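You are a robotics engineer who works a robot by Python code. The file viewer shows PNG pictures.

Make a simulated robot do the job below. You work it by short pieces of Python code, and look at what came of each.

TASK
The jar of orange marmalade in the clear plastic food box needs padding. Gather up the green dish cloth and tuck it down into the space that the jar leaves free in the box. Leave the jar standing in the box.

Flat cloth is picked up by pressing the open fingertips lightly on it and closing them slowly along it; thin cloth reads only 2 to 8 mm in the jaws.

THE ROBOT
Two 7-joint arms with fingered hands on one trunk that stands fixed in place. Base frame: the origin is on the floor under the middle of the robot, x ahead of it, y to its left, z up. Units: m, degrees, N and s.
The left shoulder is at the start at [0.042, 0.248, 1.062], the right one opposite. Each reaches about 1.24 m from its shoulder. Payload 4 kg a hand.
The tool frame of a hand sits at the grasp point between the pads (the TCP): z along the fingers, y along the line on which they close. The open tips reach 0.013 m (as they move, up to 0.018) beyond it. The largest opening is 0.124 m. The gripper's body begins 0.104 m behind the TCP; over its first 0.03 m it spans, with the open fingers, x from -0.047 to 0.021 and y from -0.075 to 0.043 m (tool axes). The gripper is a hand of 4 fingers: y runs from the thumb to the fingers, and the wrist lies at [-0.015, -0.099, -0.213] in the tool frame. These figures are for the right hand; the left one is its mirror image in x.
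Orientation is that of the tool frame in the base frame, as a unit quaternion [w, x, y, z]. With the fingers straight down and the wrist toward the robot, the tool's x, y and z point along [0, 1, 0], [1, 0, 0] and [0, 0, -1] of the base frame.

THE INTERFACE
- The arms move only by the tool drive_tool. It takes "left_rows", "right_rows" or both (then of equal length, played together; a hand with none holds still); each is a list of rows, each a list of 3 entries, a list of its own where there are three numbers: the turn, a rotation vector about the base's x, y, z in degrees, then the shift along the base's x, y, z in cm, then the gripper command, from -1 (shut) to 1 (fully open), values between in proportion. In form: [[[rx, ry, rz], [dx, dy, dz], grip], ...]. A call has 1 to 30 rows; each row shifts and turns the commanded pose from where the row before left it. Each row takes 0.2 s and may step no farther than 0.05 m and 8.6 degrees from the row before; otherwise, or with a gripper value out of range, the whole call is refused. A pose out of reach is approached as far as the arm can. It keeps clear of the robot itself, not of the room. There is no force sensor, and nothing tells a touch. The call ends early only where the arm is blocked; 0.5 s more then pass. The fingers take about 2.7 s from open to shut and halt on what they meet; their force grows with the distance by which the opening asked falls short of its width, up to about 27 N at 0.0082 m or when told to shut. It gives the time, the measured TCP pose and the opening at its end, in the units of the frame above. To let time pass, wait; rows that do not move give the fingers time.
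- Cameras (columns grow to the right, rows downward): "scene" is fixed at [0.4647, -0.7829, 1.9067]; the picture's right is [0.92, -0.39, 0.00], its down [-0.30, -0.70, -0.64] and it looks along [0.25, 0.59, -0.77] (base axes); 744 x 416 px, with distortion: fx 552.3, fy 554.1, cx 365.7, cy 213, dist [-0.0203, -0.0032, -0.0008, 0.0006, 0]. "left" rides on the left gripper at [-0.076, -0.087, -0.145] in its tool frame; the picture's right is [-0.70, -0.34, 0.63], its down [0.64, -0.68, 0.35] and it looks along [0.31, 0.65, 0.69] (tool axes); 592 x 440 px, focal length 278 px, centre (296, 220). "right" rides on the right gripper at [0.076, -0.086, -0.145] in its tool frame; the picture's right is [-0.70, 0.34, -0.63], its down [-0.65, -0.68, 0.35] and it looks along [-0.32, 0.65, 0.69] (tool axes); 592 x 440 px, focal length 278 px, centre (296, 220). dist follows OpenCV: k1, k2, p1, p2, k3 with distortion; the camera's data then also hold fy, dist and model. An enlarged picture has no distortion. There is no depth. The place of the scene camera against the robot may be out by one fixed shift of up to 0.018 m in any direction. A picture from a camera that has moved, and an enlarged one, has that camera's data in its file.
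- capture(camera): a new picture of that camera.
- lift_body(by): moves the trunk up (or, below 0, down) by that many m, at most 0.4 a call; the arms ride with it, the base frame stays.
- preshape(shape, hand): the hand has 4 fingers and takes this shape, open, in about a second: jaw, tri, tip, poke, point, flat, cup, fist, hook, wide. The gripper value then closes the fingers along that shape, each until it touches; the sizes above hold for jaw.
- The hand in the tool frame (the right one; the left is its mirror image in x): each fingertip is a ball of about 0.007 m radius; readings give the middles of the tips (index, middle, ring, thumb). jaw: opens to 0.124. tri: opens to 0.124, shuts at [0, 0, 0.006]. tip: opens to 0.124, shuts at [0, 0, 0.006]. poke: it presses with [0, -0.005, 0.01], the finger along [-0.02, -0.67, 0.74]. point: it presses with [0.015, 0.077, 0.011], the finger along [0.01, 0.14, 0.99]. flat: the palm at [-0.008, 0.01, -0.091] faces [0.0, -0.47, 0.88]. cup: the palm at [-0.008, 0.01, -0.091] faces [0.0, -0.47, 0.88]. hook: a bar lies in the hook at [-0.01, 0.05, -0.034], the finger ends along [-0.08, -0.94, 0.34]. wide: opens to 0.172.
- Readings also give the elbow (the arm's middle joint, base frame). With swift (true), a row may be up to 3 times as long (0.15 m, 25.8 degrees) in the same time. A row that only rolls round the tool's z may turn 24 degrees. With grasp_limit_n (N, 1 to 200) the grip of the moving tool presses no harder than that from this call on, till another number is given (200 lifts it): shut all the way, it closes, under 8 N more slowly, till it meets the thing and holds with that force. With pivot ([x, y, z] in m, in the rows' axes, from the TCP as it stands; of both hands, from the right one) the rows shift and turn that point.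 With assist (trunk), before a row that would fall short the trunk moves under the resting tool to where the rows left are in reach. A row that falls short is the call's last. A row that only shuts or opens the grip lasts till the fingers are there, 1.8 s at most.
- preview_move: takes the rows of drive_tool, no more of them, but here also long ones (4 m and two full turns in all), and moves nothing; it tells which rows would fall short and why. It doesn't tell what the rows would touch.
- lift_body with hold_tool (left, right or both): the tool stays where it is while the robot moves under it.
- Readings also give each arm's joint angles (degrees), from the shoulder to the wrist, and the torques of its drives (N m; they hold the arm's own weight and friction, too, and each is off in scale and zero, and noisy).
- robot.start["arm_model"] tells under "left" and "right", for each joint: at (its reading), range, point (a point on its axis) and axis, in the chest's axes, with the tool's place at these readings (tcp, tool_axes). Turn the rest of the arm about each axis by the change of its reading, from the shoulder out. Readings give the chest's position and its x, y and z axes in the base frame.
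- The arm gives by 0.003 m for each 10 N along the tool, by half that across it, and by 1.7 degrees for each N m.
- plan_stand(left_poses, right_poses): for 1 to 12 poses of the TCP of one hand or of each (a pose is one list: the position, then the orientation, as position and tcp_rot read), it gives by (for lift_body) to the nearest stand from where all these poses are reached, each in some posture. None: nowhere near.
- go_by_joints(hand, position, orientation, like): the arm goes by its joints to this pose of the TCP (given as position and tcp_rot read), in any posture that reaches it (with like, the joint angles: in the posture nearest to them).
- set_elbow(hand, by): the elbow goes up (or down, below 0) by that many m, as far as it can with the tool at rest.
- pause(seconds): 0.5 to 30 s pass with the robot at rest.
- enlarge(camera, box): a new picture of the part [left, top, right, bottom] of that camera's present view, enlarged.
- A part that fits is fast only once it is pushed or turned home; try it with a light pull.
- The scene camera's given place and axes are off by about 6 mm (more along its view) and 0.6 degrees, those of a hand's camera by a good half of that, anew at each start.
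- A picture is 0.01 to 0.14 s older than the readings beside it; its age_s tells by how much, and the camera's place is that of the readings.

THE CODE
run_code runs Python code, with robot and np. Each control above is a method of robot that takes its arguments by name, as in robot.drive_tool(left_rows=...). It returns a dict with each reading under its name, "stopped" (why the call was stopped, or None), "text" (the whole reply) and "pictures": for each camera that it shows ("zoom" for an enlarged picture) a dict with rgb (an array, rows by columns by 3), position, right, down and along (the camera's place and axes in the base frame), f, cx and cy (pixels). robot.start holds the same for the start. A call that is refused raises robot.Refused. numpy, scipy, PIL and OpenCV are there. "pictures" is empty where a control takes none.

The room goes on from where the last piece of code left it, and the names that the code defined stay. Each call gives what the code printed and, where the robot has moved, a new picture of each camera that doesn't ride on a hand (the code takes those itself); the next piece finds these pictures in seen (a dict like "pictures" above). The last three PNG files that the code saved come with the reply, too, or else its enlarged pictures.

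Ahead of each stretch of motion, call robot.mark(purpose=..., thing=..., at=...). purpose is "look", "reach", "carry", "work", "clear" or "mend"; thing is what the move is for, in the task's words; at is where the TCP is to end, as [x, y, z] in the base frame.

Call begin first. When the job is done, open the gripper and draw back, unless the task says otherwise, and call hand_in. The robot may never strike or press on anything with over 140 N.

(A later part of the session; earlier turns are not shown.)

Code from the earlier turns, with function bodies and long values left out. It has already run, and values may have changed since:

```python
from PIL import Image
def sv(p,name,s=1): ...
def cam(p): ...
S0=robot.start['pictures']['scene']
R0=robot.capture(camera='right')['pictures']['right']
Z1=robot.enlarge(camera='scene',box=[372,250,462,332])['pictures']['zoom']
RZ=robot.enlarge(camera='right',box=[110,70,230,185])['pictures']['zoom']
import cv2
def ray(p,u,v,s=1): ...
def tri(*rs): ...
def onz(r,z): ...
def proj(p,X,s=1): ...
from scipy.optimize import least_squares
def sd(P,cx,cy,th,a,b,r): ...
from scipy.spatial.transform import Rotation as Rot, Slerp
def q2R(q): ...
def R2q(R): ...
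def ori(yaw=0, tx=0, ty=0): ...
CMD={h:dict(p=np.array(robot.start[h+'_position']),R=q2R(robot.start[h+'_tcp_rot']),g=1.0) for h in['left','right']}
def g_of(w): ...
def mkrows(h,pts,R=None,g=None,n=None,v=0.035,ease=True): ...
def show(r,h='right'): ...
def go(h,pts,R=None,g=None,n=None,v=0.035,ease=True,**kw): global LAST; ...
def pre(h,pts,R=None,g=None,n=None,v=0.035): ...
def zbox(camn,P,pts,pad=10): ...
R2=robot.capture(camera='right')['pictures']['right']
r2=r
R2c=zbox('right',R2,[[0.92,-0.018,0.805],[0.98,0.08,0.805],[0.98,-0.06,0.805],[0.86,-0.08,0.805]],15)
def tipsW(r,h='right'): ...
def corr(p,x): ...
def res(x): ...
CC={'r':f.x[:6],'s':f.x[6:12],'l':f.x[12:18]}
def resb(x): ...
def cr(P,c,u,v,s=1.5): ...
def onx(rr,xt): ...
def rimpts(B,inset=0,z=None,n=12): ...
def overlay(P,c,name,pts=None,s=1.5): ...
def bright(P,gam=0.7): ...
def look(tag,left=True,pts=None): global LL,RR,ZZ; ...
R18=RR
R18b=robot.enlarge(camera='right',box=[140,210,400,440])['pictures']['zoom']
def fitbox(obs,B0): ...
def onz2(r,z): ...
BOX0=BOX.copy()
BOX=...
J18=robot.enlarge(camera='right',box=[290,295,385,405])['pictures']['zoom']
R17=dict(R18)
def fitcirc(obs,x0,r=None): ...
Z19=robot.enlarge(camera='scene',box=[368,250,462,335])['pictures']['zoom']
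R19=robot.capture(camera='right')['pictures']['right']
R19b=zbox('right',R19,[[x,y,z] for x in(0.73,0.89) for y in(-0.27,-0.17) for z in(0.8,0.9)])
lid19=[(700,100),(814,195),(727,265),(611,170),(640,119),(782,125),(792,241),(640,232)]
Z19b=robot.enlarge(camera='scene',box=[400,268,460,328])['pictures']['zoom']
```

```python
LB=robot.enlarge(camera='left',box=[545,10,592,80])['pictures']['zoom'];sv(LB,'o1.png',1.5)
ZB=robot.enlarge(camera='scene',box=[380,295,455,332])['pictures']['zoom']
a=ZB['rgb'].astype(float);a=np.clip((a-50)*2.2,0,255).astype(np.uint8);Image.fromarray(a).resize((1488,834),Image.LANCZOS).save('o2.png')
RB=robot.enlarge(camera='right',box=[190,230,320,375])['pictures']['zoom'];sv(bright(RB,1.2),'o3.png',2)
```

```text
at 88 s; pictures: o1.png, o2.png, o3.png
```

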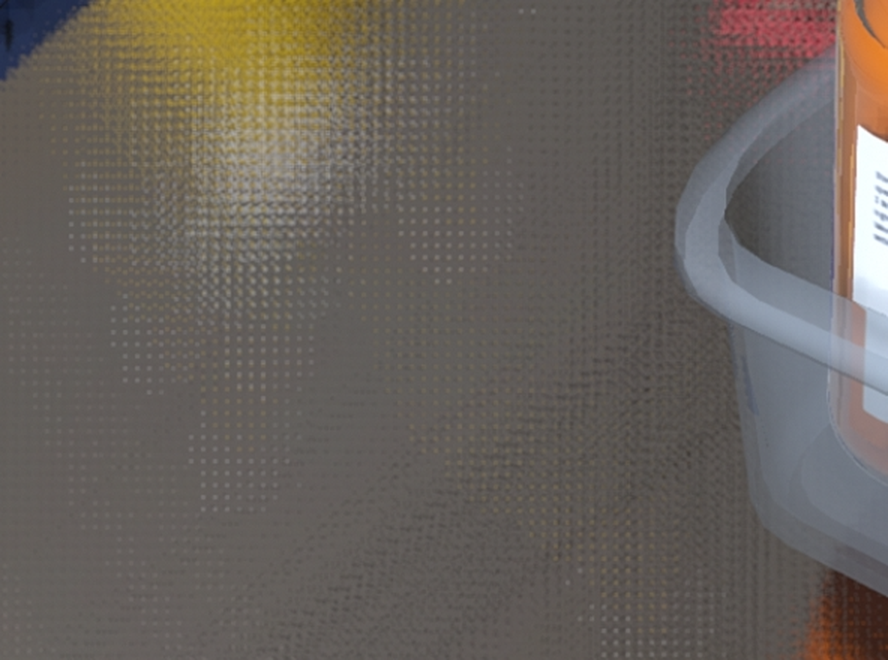

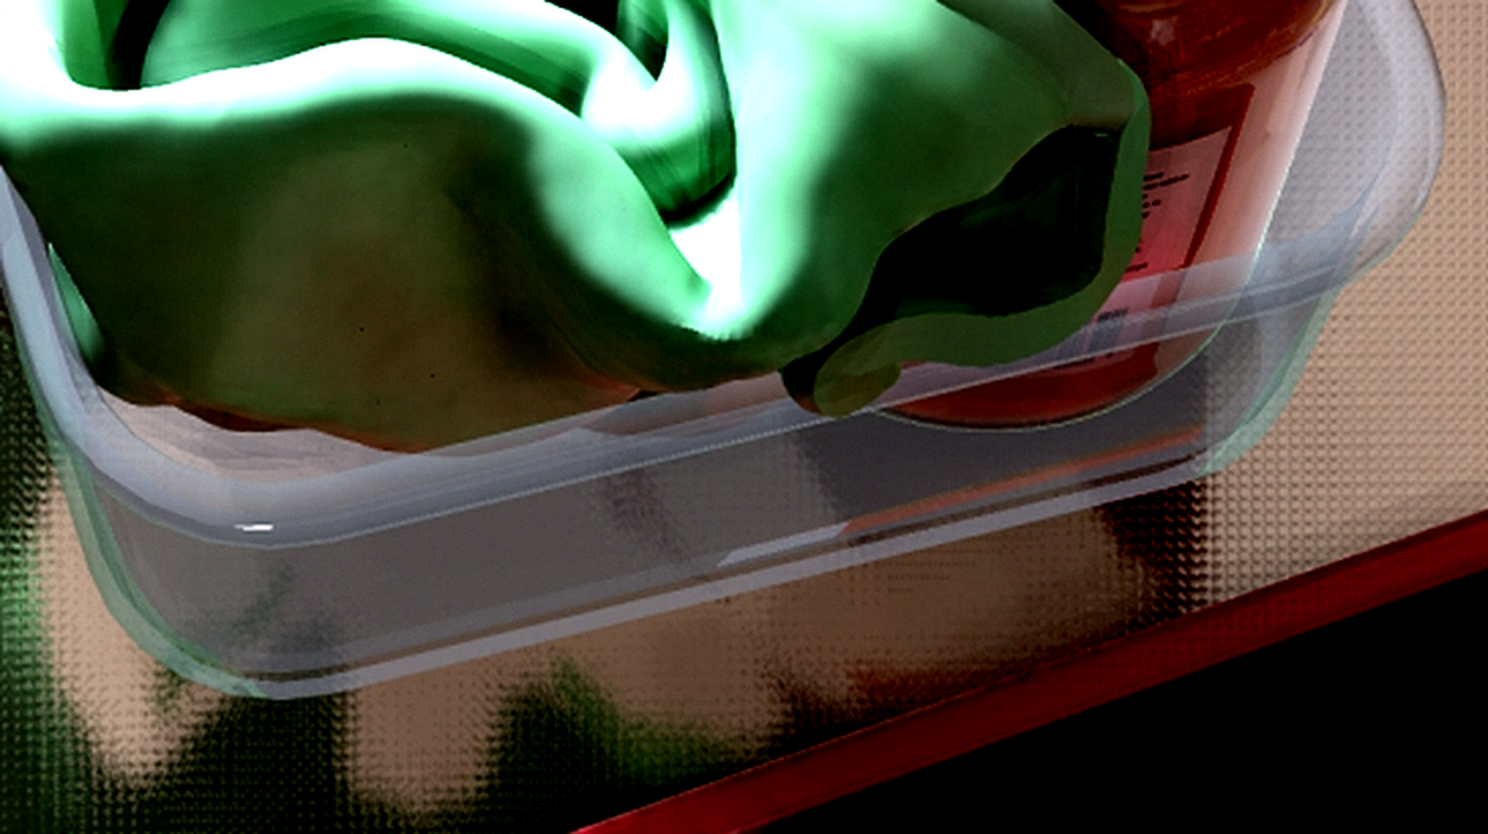

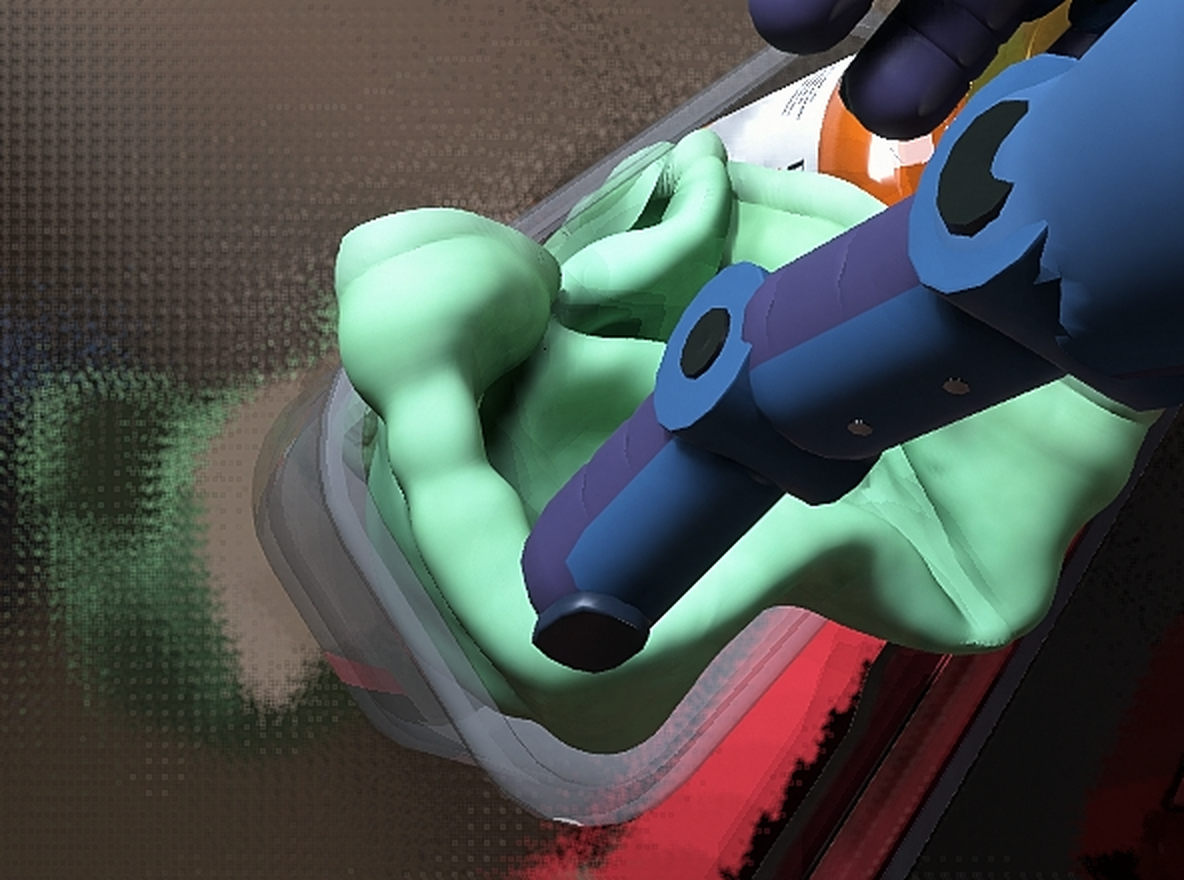

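```python
pre('left',[[0.76,0.08,0.92]],ori(-65))
robot.mark(purpose='look',thing='jar of orange marmalade',at=[0.76,0.08,0.92])
r=go('left',[[0.76,0.08,0.92]],ori(-65),v=0.04)
L20=robot.capture(camera='left')['pictures']['left'];sv(L20,'l20.png',1.5)
def lz(tag,s=2):
    global LL
    uv=proj(corr(L20,CC['l']),np.array([[x,y,z] for x in(0.73,0.89) for y in(-0.26,-0.18) for z in(0.8,0.91)]))
    LL=robot.enlarge(camera='left',box=[int(max(uv[:,0].min(),0)),int(max(uv[:,1].min(),0)),int(uv[:,0].max()),int(uv[:,1].max())])['pictures']['zoom'];sv(LL,f'l{tag}.png',s)
lz('20b')
```

```text
every row is in reach
left fingertips at the last pose, as now bent (base frame): [[0.782, 0.015, 0.917], [0.797, 0.022, 0.917], [0.813, 0.028, 0.922], [0.731, 0.143, 0.921]]
left t 92.0 stopped None pos [0.7596, 0.0807, 0.9226] cmd [0.76 0.08 0.92] rot err [0.2 0.3 0.1] w 0.1238
  tips [[-0.0077, 0.0698, 0.0053], [0.0093, 0.0687, 0.0059], [0.0259, 0.0702, 0.0001], [-0.0003, -0.0686, 0.001]]
  q [79.9, 35.6, -54.5, 101.2, 82.3, -79.4, -6.4] tau [43.36, 2.75, 17.89, 3.98, -0.08, 1.05, -0.11] elbow [0.4659, 0.5279, 0.9363]
at 92 s; pictures: scene, l20.png, l20b.png
```

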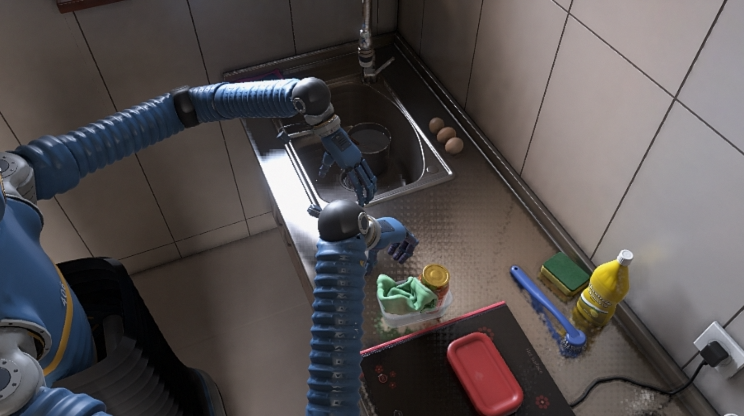

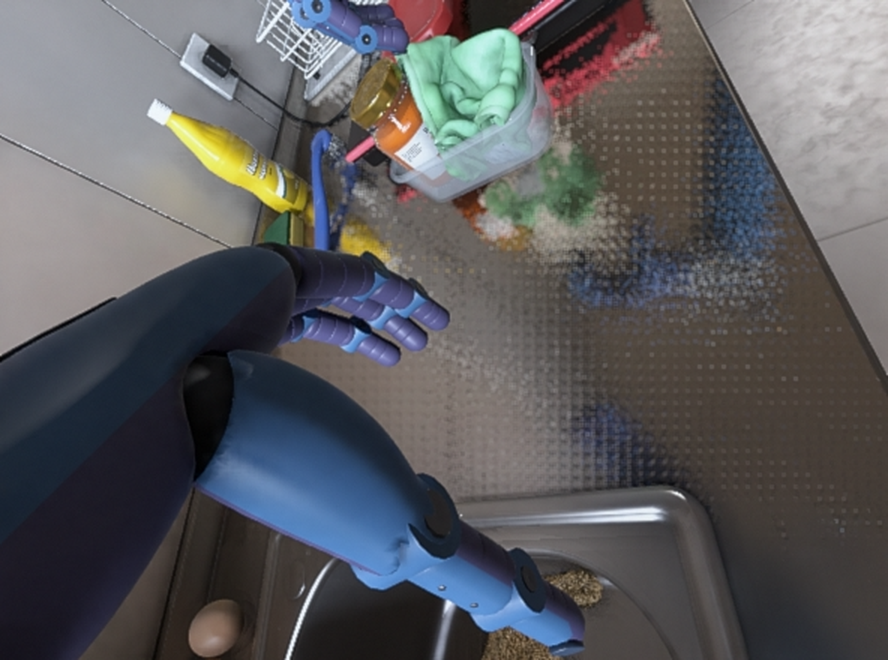

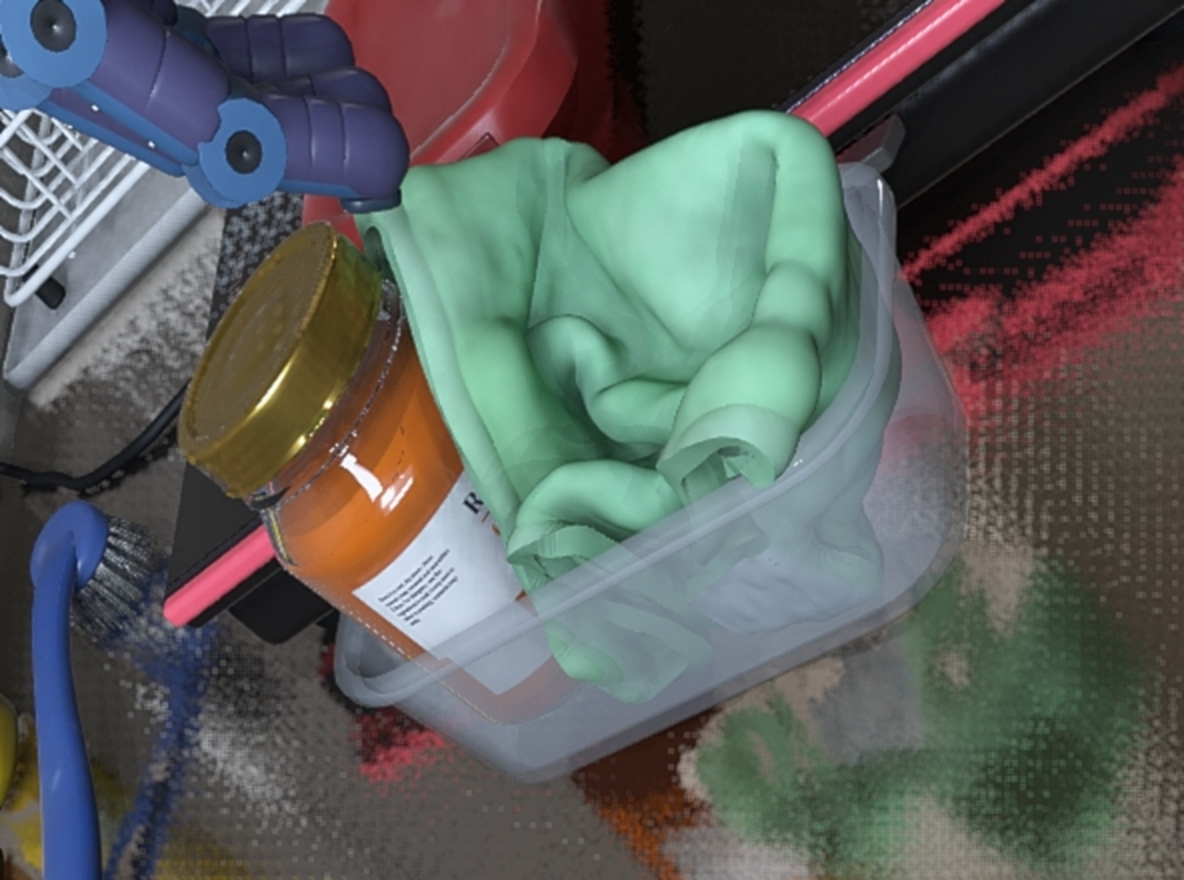

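```python
LF=robot.enlarge(camera='left',box=[265,80,345,140])['pictures']['zoom']
a=LF['rgb'].astype(float);a=np.clip((a-70)*2.0,0,255).astype(np.uint8);Image.fromarray(a).resize((1184,880),Image.LANCZOS).save('o1.png')
def jar(c,n,prof=[(0.0,0.031),(0.006,0.0345),(0.075,0.0345),(0.112,0.029)]):
    n=np.array(n)/np.linalg.norm(n);u=np.cross([0,1,0],n);u/=np.linalg.norm(u);v=np.cross(n,u);t=np.linspace(0,2*np.pi,40)[:,None]
    return [np.array(c)+n*(h-0.112)+rr*(np.cos(t)*u+np.sin(t)*v) for h,rr in prof]
def ov2(P,c,name,curves,s=2):
    im=cv2.resize(P['rgb'],None,fx=s,fy=s,interpolation=cv2.INTER_CUBIC).copy();Q=corr(P,CC[c])
    for C in curves: cv2.polylines(im,[proj(Q,C,s).round().astype(np.int32)],True,(255,0,0),1)
    Image.fromarray(im).save(name)
ov2(LL,'l','o2.png',jar([0.8497,-0.2354,0.9253],[.085,-.026,1])+[rimpts(BOX),rimpts(BOX,0.012,0.801)])
ov2(RZ,'r','o3.png',jar([0.8575,-0.2204,0.916],[0,0,1])+[rimpts(BOX0),rimpts(BOX0,0.012,0.801)])
```

```text
at 92 s; pictures: o1.png, o2.png, o3.png
```

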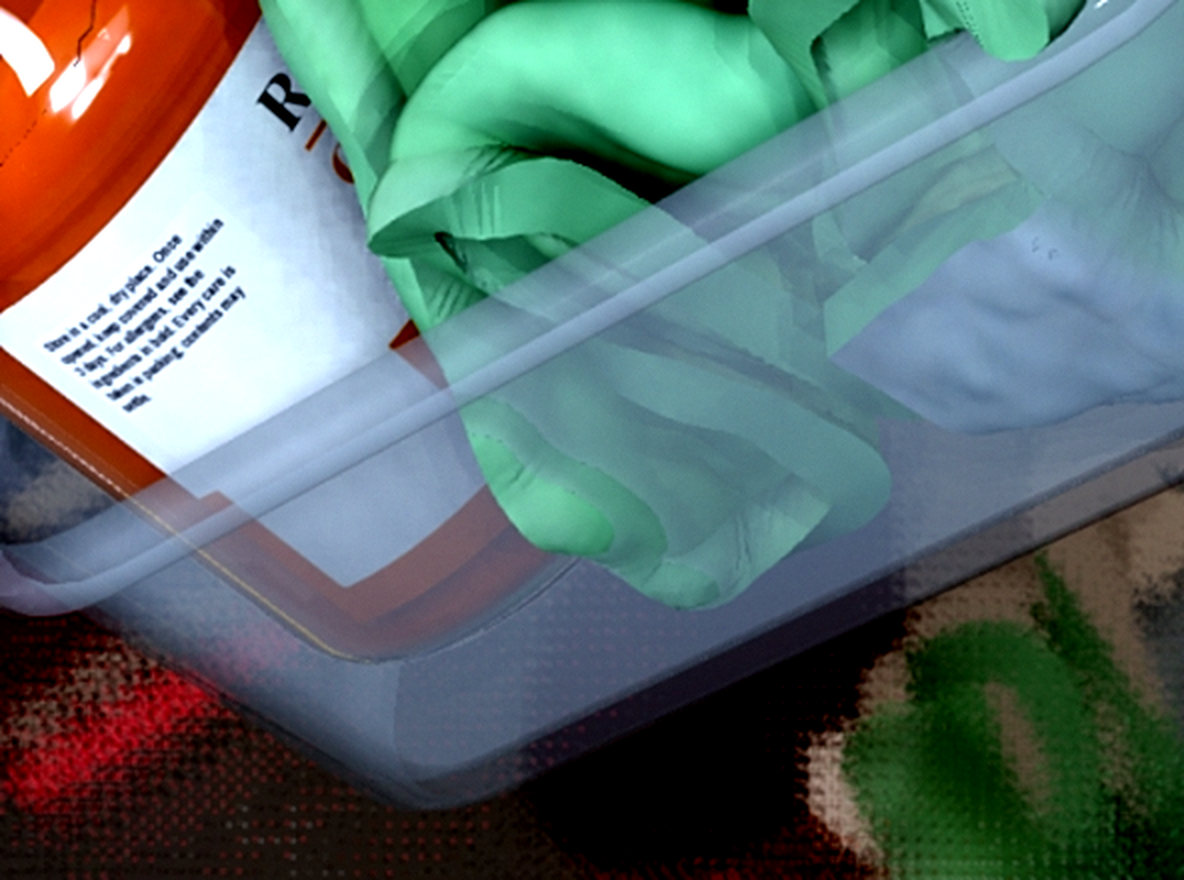

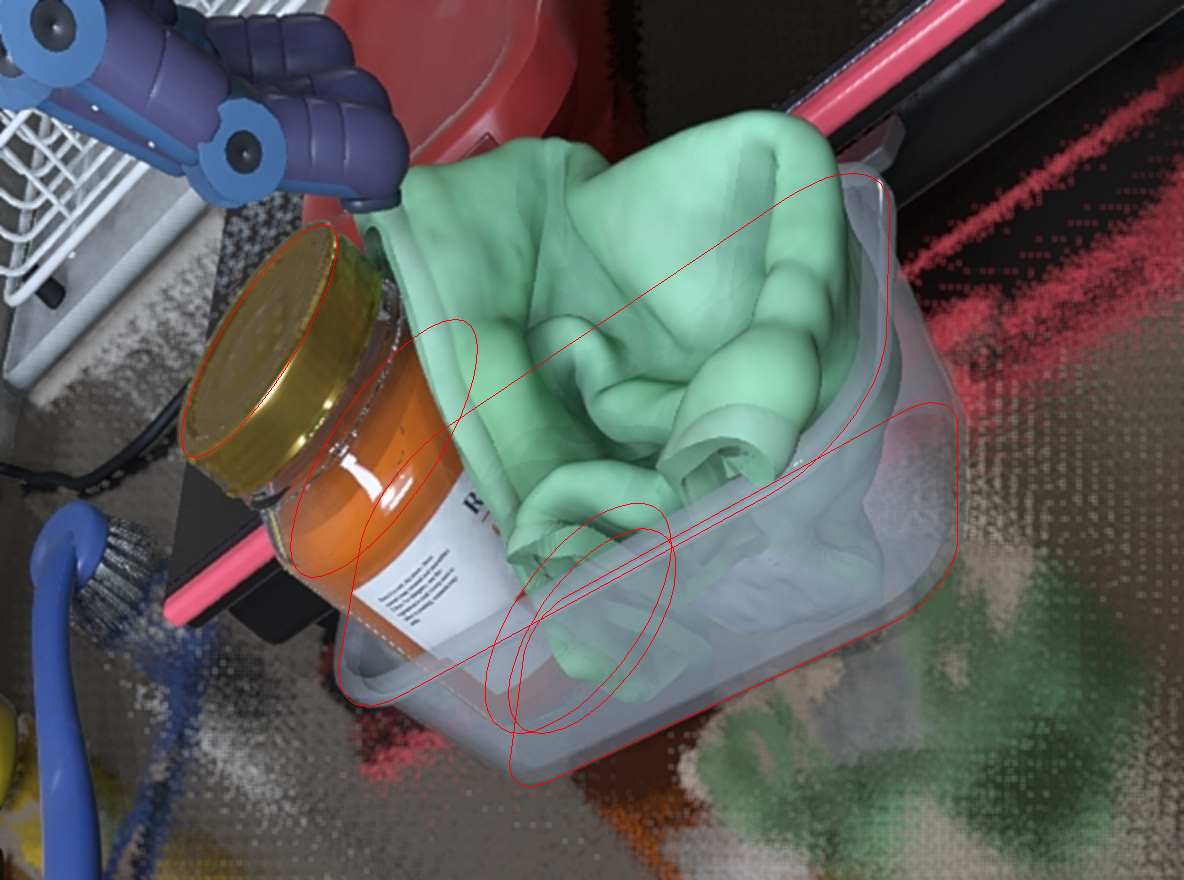

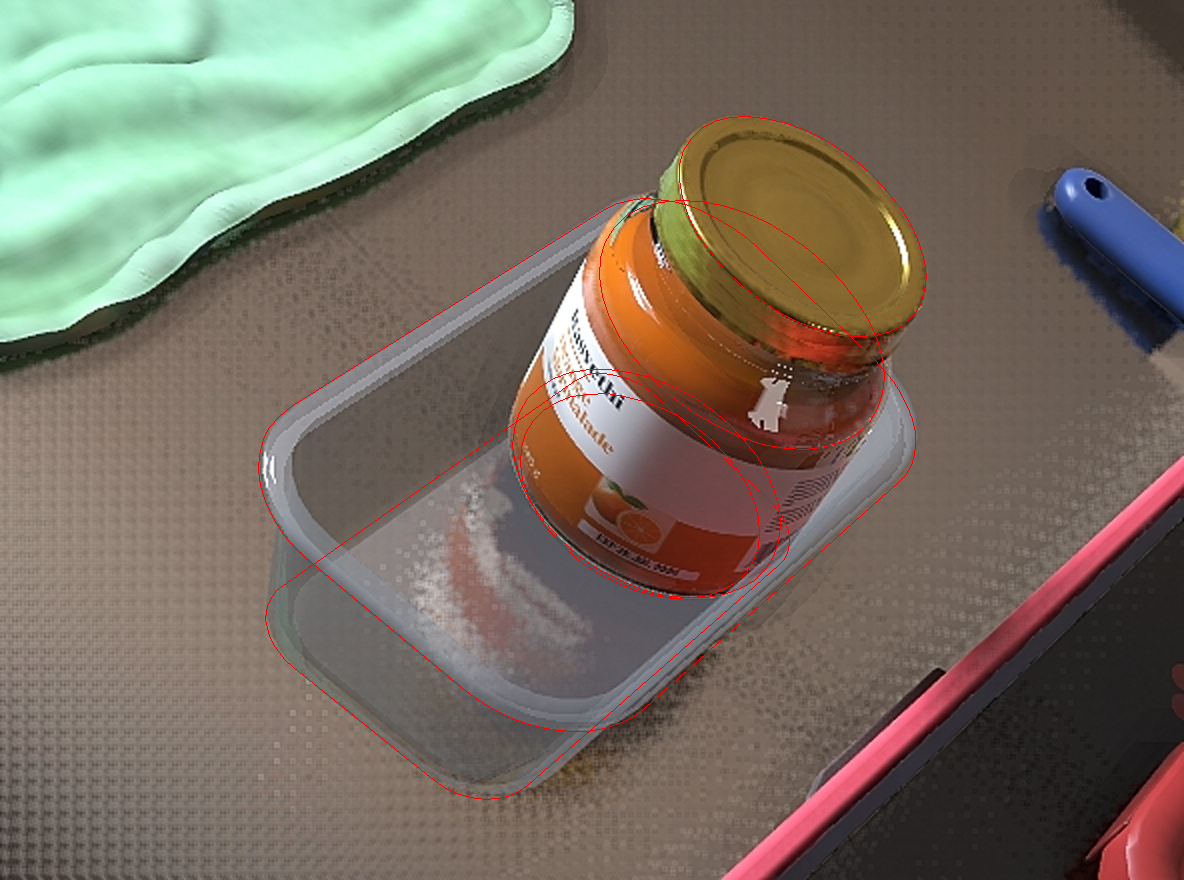

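```python
for n,a,b in [('B end',(720,440),(310,185)),('B elbow',(800,135),(330,355)),('near top',(690,130),(440,335)),('A -y end',(370,225),(715,350)),('A +y end',(515,520),(555,203)),('A elbow',(545,145),(570,430)),('mid flute',(530,530),(520,203)),('knot',(570,330),(540,355))]:
    print(n,tri(cr(LL,'l',*a,2),cr(Z19,'s',*b)))
def go2(h,pts,R=None,g=None,**k):
    # gripper command given in one step at the first row
    if g is not None: CMD[h]['g']=g
    return go(h,pts,R,None,**k)
robot.mark(purpose='mend',thing='jar of orange marmalade',at=[0.847,-0.234,0.929])
r=go2('right',[[0.815,-0.22,0.966],[0.848,-0.235,0.948]],g=-1,n=9)
print(tipsW(r).round(4))
def look(tag,right=False):
    global RR,ZZ
    ZZ=robot.enlarge(camera='scene',box=[368,250,462,335])['pictures']['zoom']; sv(bright(ZZ,0.8),f'z{tag}.png',1.5)
    if right: RR=robot.capture(camera='right')['pictures']['right']; sv(bright(RR,0.9),f'r{tag}.png',1.5)
    lz(tag)
look(21)
```

```text
B end (array([ 0.7556, -0.1646,  0.8815]), [0.0013, 0.0013])
B elbow (array([ 0.731 , -0.2259,  0.8885]), [0.0022, 0.0022])
near top (array([ 0.7553, -0.2392,  0.8986]), [0.0069, 0.0069])
A -y end (array([ 0.8296, -0.2787,  0.9099]), [0.0005, 0.0005])
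A +y end (array([ 0.8187, -0.1977,  0.875 ]), [0.0031, 0.0031])
A elbow (array([ 0.7852, -0.2788,  0.8965]), [0.0013, 0.0013])
mid flute (array([ 0.8121, -0.1916,  0.8736]), [0.0004, 0.0004])
knot (array([ 0.7945, -0.2431,  0.877 ]), [0.0012, 0.0012])
right t 94.3 stopped None pos [0.8465, -0.2339, 0.9498] cmd [ 0.848 -0.235  0.948] rot err [-0.1 -0.1 -0.1] w 0.0001
  tips [[0.0081, 0.0057, 0.0043], [-0.0089, 0.0055, 0.0041], [-0.0257, 0.0042, 0.0001], [0.0001, -0.0041, 0.0061]]
  q [81.5, 42.2, -53.1, 97.6, 59.6, -84.2, 30.1] tau [48.45, 5.48, 18.53, 4.93, -0.34, 0.58, -0.24] elbow [0.4337, -0.5797, 0.9676]
[[ 0.8499 -0.2246  0.9455]
 [ 0.8541 -0.2411  0.9457]
 [ 0.8572 -0.2577  0.9497]
 [ 0.8425 -0.2349  0.9437]]
at 94 s; pictures: scene, z21.png, l21.png
```

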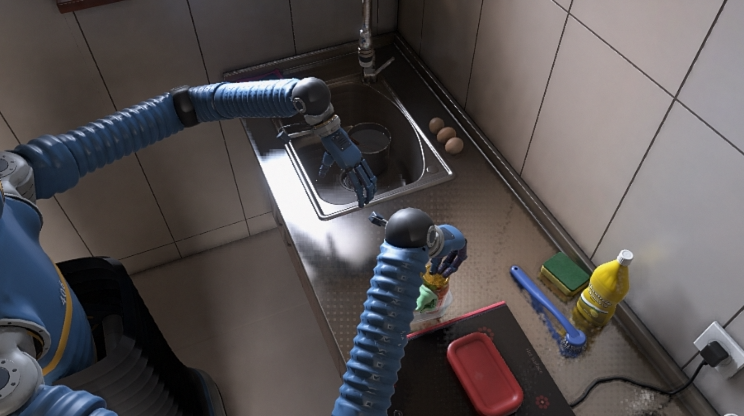

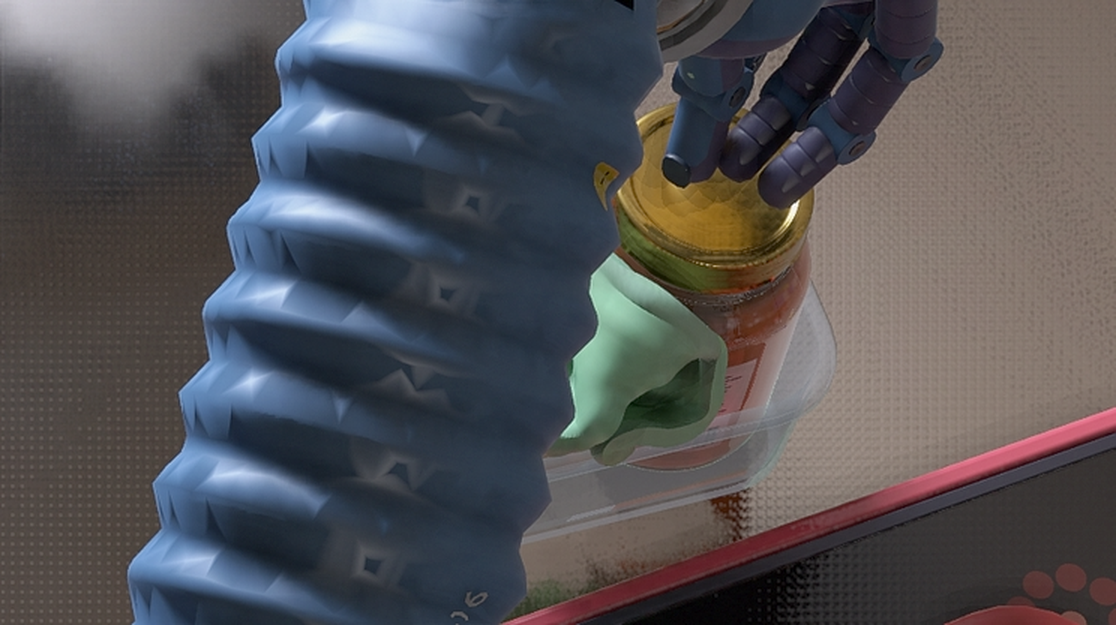

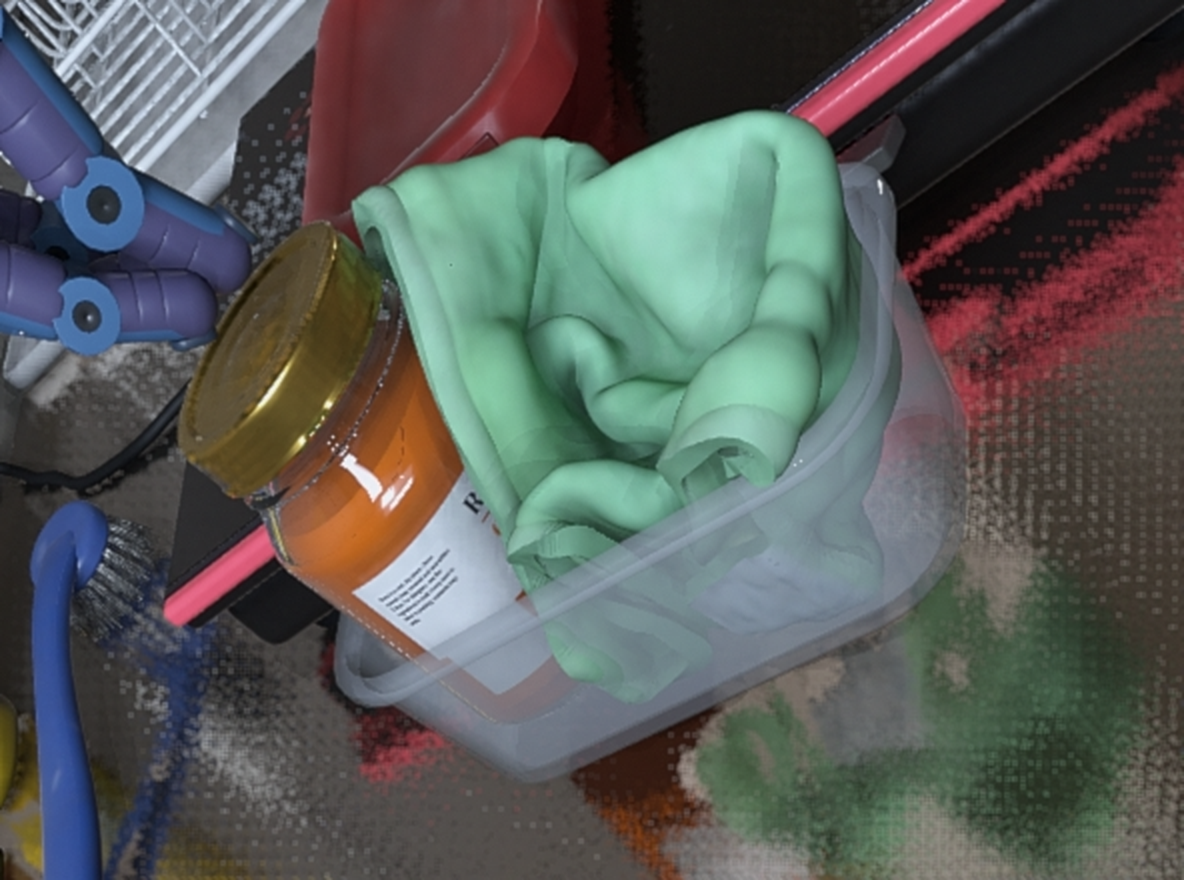

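```python
r=go('right',[[0.846,-0.2345,0.929]],n=8,ease=False)
print(tipsW(r).round(4))
look(22)
```

```text
right t 96.4 stopped None pos [0.8442, -0.2333, 0.9373] cmd [ 0.846  -0.2345  0.929 ] rot err [ 0.1 -0.4 -0. ] w 0.0001
  tips [[0.0081, 0.0025, 0.0043], [-0.0094, 0.0042, 0.0056], [-0.0257, 0.0042, 0.0001], [-0.0012, -0.0022, 0.005]]
  q [80.3, 42.5, -53.1, 98.1, 58.9, -83.2, 30.5] tau [33.93, 4.86, 8.07, 2.62, 0.36, -0.66, -0.46] elbow [0.4306, -0.5773, 0.9565]
[[ 0.8446 -0.2248  0.933 ]
 [ 0.8507 -0.2413  0.9317]
 [ 0.8549 -0.257   0.9372]
 [ 0.8424 -0.235   0.9323]]
at 96 s; pictures: scene, z22.png, l22.png
```

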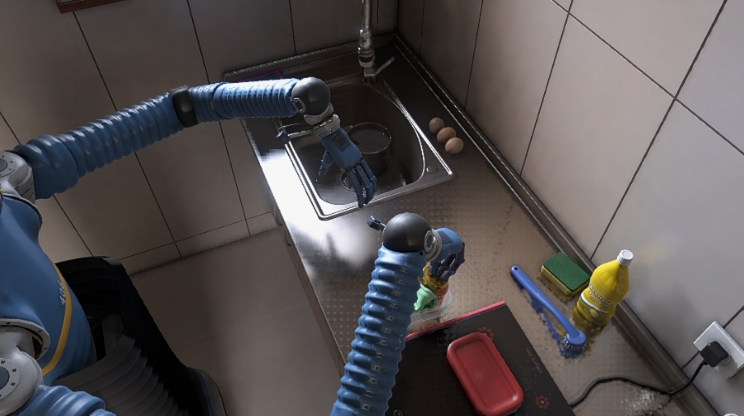

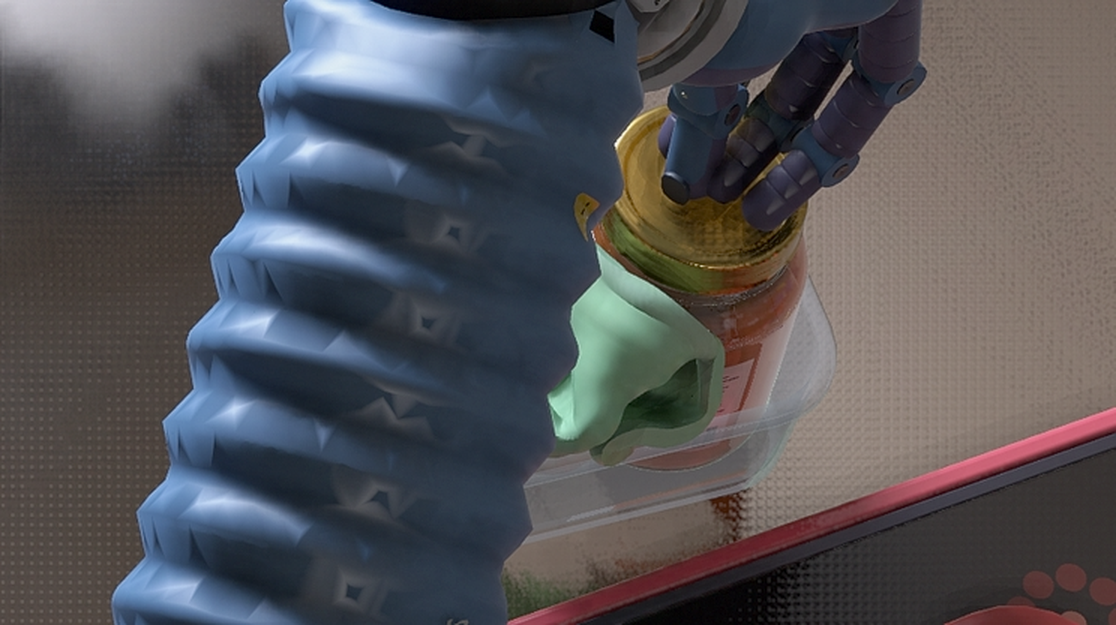

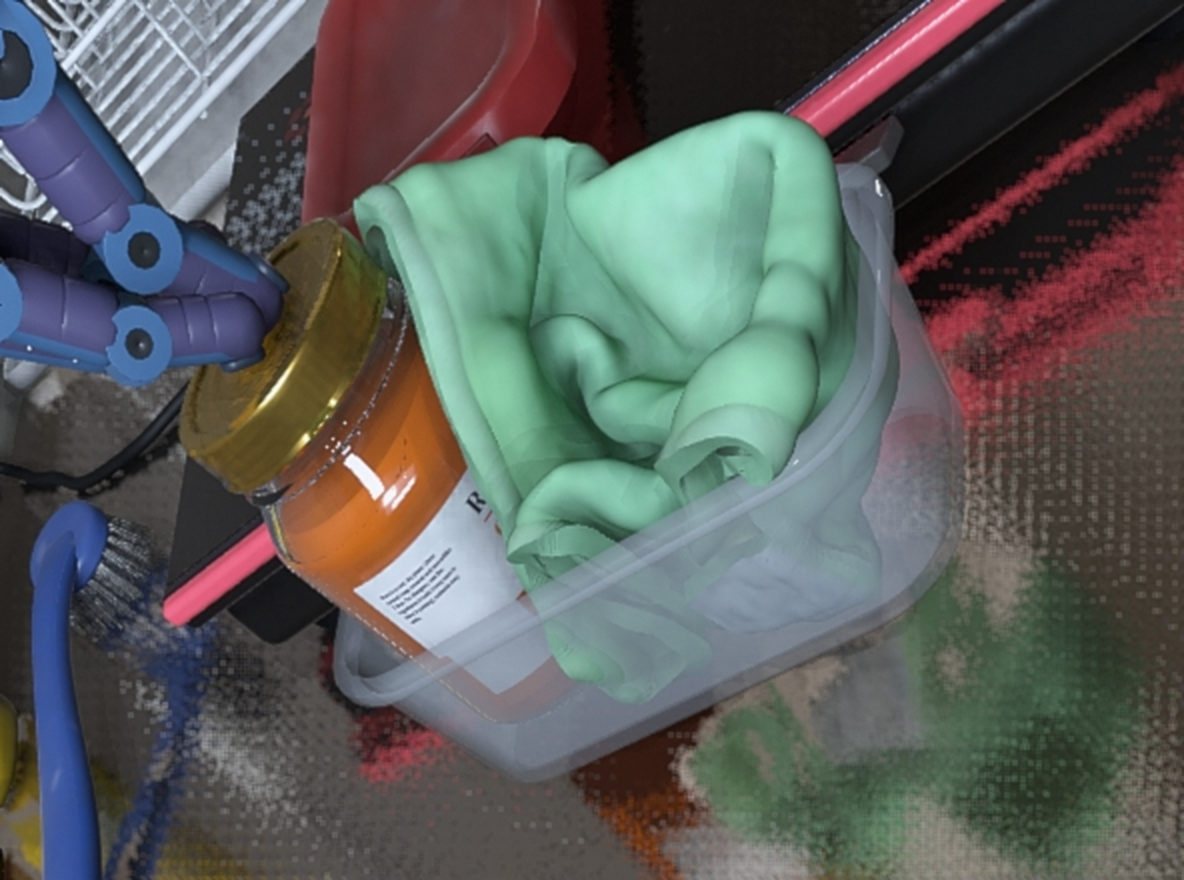

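```python
def toB(X,B=None):
    B=BOX if B is None else B
    c,s=np.cos(B[2]),np.sin(B[2]);d=np.array(X)-[B[0],B[1],0];return np.array([d[0]*c+d[1]*s,-d[0]*s+d[1]*c,d[2]])
def fromB(X,B=None):
    B=BOX if B is None else B
    c,s=np.cos(B[2]),np.sin(B[2]);return np.array([B[0]+X[0]*c-X[1]*s,B[1]+X[0]*s+X[1]*c,X[2]])
def onwall(rr):
    o,d=rr;a=toB(o);b=toB(o+d)-a
    ts=np.linspace(0.2,0.7,5001);P=a+ts[:,None]*b;w=0.034+(P[:,2]-0.801)/0.056*0.005
    return P[np.argmin(abs(P[:,1]-w))]
jc=np.array([0.8497,-0.2354,0.9253]);jn=np.array([.085,-.026,1]);jn/=np.linalg.norm(jn)
for p in [(480,410),(490,470),(570,540),(620,520),(690,590),(780,520),(880,480),(380,245)]:
    X=onwall(cr(LF,'l',*p,2));Wd=fromB(X)-jc;h=Wd@jn;print(p,X.round(4),'gap to jar',round(np.linalg.norm(Wd-h*jn)-0.0345,4),'above foot',round(h+0.112,4))
print('jar foot centre',toB(jc-0.112*jn).round(4),'start',toB([0.8575,-0.2204,0.804],BOX0).round(4))
```

```text
(480, 410) [0.0125 0.0383 0.849 ] gap to jar 0.0095 above foot 0.0328
(490, 470) [0.0171 0.0376 0.8419] gap to jar 0.0064 above foot 0.0262
(570, 540) [0.0173 0.0365 0.8291] gap to jar 0.0046 above foot 0.0135
(620, 520) [0.0114 0.0365 0.8286] gap to jar 0.0074 above foot 0.0124
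(690, 590) [0.0123 0.0353 0.8159] gap to jar 0.0053 above foot -0.0001
(780, 520) [-0.0011  0.0356  0.8191] gap to jar 0.014 above foot 0.0019
(880, 480) [-0.0123  0.0355  0.8181] gap to jar 0.0222 above foot -0.0001
(380, 245) [0.0059 0.0402 0.871 ] gap to jar 0.0163 above foot 0.0542
jar foot centre [0.0327 0.0013 0.8137] start [3.77e-02 6.00e-04 8.04e-01]
at 96 s; pictures: none, as the robot has not moved
```

```python
def onxt(rr,rd,xt):
    Rr=q2R(rd['right_tcp_rot']);o,d=rr;o=Rr.inv().apply(o-rd['right_position']);d=Rr.inv().apply(d);return (o+d*(xt-o[0])/d[0]).round(3)
print('w .085 thumb IP',onxt(cr(R2c,'r',432,545),r2,0.011),'MP',onxt(cr(R2c,'r',570,445),r2,0.014),'base',onxt(cr(R2,'r',672,360),r2,0.014),'idx DIP',onxt(cr(R2c,'r',556,215),r2,0.017),'PIP',onxt(cr(R2c,'r',643,148),r2,0.019))
print('w .124 thumb IP',onxt(cr(R0,'r',378,535),robot.start,0.011),'MP',onxt(cr(R0,'r',467,462),robot.start,0.014),'idx DIP',onxt(cr(R0,'r',474,270),robot.start,0.017),'PIP',onxt(cr(R0,'r',516,245),robot.start,0.019))
th=np.degrees(BOX[2])
def oriL(phi): return Rot.from_euler('z',th,degrees=True)*ori(-90,0,-phi)
for phi in [40,50,60]:
    p=fromB([-0.045,0,0.84]);print(phi,p.round(3),oriL(phi).as_matrix().round(2).T.tolist())
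    pre('left',[[0.66,-0.08,0.96],p-oriL(phi).apply([0,0,0.07]),p],oriL(phi))
# counter front edge, cooktop edge
print([onz(cr(S0,'s',*p,1),0.80) for p in [(290,240),(330,335),(355,400)]])
print(tri(cr(S0,'s',357,354,1),cr(R0,'r',213,343)),tri(cr(S0,'s',504,302,1),cr(R0,'r',377,192)))
```

```text
w .085 thumb IP [ 0.011 -0.033 -0.018] MP [ 0.014 -0.022 -0.053] base [ 0.014 -0.026 -0.113] idx DIP [ 0.017  0.06  -0.015] PIP [ 0.019  0.062 -0.047]
w .124 thumb IP [ 0.011 -0.061 -0.021] MP [ 0.014 -0.043 -0.056] idx DIP [ 0.017  0.074 -0.013] PIP [ 0.019  0.065 -0.046]
40 [ 0.763 -0.223  0.84 ] [[0.76, -0.11, 0.64], [-0.14, -0.99, 0.0], [0.64, -0.09, -0.77]]
every row is in reach
left fingertips at the last pose, as now bent (base frame): [[0.75, -0.29, 0.833], [0.763, -0.292, 0.844], [0.772, -0.294, 0.858], [0.774, -0.154, 0.841]]
50 [ 0.763 -0.223  0.84 ] [[0.64, -0.09, 0.77], [-0.14, -0.99, 0.0], [0.76, -0.11, -0.64]]
every row is in reach
left fingertips at the last pose, as now bent (base frame): [[0.752, -0.29, 0.832], [0.763, -0.291, 0.845], [0.769, -0.293, 0.861], [0.774, -0.153, 0.841]]
60 [ 0.763 -0.223  0.84 ] [[0.49, -0.07, 0.87], [-0.14, -0.99, 0.0], [0.86, -0.13, -0.5]]
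every row is in reach
left fingertips at the last pose, as now bent (base frame): [[0.753, -0.29, 0.832], [0.762, -0.291, 0.847], [0.766, -0.293, 0.864], [0.774, -0.154, 0.841]]
[array([0.6091, 0.0714, 0.8   ]), array([ 0.6082, -0.2158,  0.8   ]), array([ 0.603 , -0.3736,  0.8   ])]
(array([ 0.6377, -0.3022,  0.8459]), [0.0002, 0.0002]) (array([ 0.9845, -0.3174,  0.8505]), [0.0008, 0.0008])
at 96 s; pictures: scene
```

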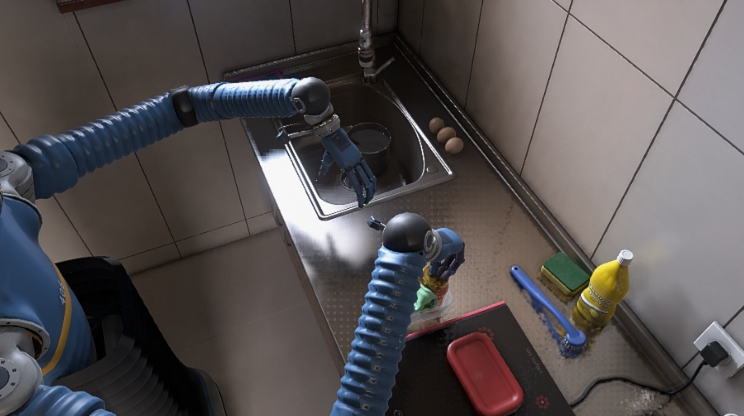

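```python
RH=Rot.from_euler('z',th,degrees=True)*ori(90,0,-45)
PH=fromB([-0.046,0,0.848]);print(PH,RH.as_matrix().T.round(2))
PRE=fromB([-0.085,0,0.915])
rowsR,newR=mkrows('right',[[0.835,-0.233,0.968],[0.765,-0.223,0.968],PRE],RH,n=18)
for i,w in enumerate(rowsR): w[2]=-1 if i<2 else g_of(0.112)
newR['g']=g_of(0.112)
print(robot.preview_move(right_rows=rowsR+[[[0,0,0],((PH-PRE)*100).tolist(),g_of(0.112)]])['text'])
pre('left',[[0.78,-0.1,0.985],[0.798,-0.277,0.96],[0.798,-0.277,0.888],[0.79,-0.34,0.905]],ori(-95))
pre('left',[[0.78,-0.1,0.985],[0.77,-0.215,0.96],[0.77,-0.215,0.835]],ori(-95))
```

```text
[ 0.76211936 -0.22241387  0.848     ] [[-0.7   0.1  -0.71]
 [ 0.14  0.99  0.  ]
 [ 0.7  -0.1  -0.71]]
every row is in reach
right fingertips at the last pose, as now bent (base frame): [[0.758, -0.218, 0.841], [0.771, -0.218, 0.852], [0.779, -0.219, 0.867], [0.765, -0.223, 0.847]]
left hand would fall short: row 12, 13, 14 (row 12: the arm would meet the other arm; short by 0.029 m and 1.0 degrees; the last pose is in reach with the trunk moved by -0.15 m; with assist the robot looks for a place from which the rows are in reach)
left fingertips at the last pose, as now bent (base frame): [[0.776, -0.407, 0.902], [0.792, -0.409, 0.902], [0.809, -0.411, 0.907], [0.796, -0.271, 0.905]]
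every row is in reach
left fingertips at the last pose, as now bent (base frame): [[0.756, -0.282, 0.832], [0.773, -0.284, 0.832], [0.789, -0.286, 0.837], [0.776, -0.145, 0.835]]
at 96 s; pictures: scene
```

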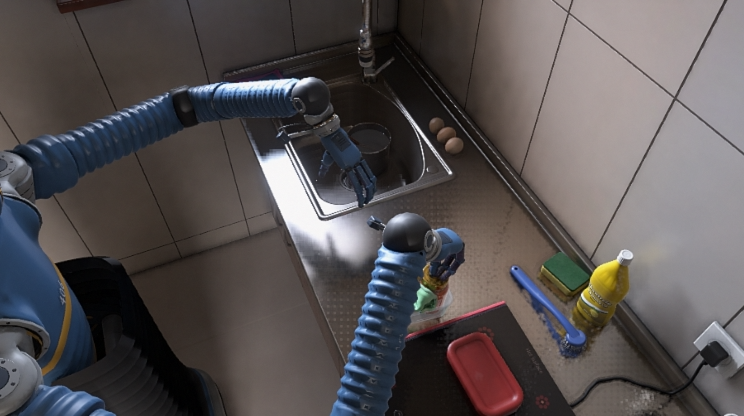

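```python
robot.mark(purpose='mend',thing='clear plastic food box',at=PH.round(3).tolist())
r=robot.drive_tool(right_rows=rowsR);CMD['right']=newR;show(r)
print([toB(t).round(3) for t in tipsW(r)])
look(23,right=True)
```

```text
right t 100.9 stopped None pos [0.7223, -0.2151, 0.9168] cmd [ 0.7235 -0.2168  0.915 ] rot err [ 0.2  0.1 -0. ] w 0.1102
  tips [[0.0079, 0.0629, 0.0049], [-0.0088, 0.0632, 0.0061], [-0.0258, 0.0643, 0.0007], [-0.0002, -0.0643, 0.0027]]
  q [73.3, 59.8, -57.2, 125.4, 62.2, -54.3, -31.5] tau [34.72, 8.49, 16.87, 2.91, -0.33, 0.71, -0.15] elbow [0.3095, -0.6833, 0.9544]
[array([-0.089,  0.064,  0.908]), array([-0.076,  0.065,  0.919]), array([-0.068,  0.066,  0.935]), array([-0.084, -0.063,  0.915])]
at 101 s; pictures: scene, z23.png, r23.png, l23.png
```

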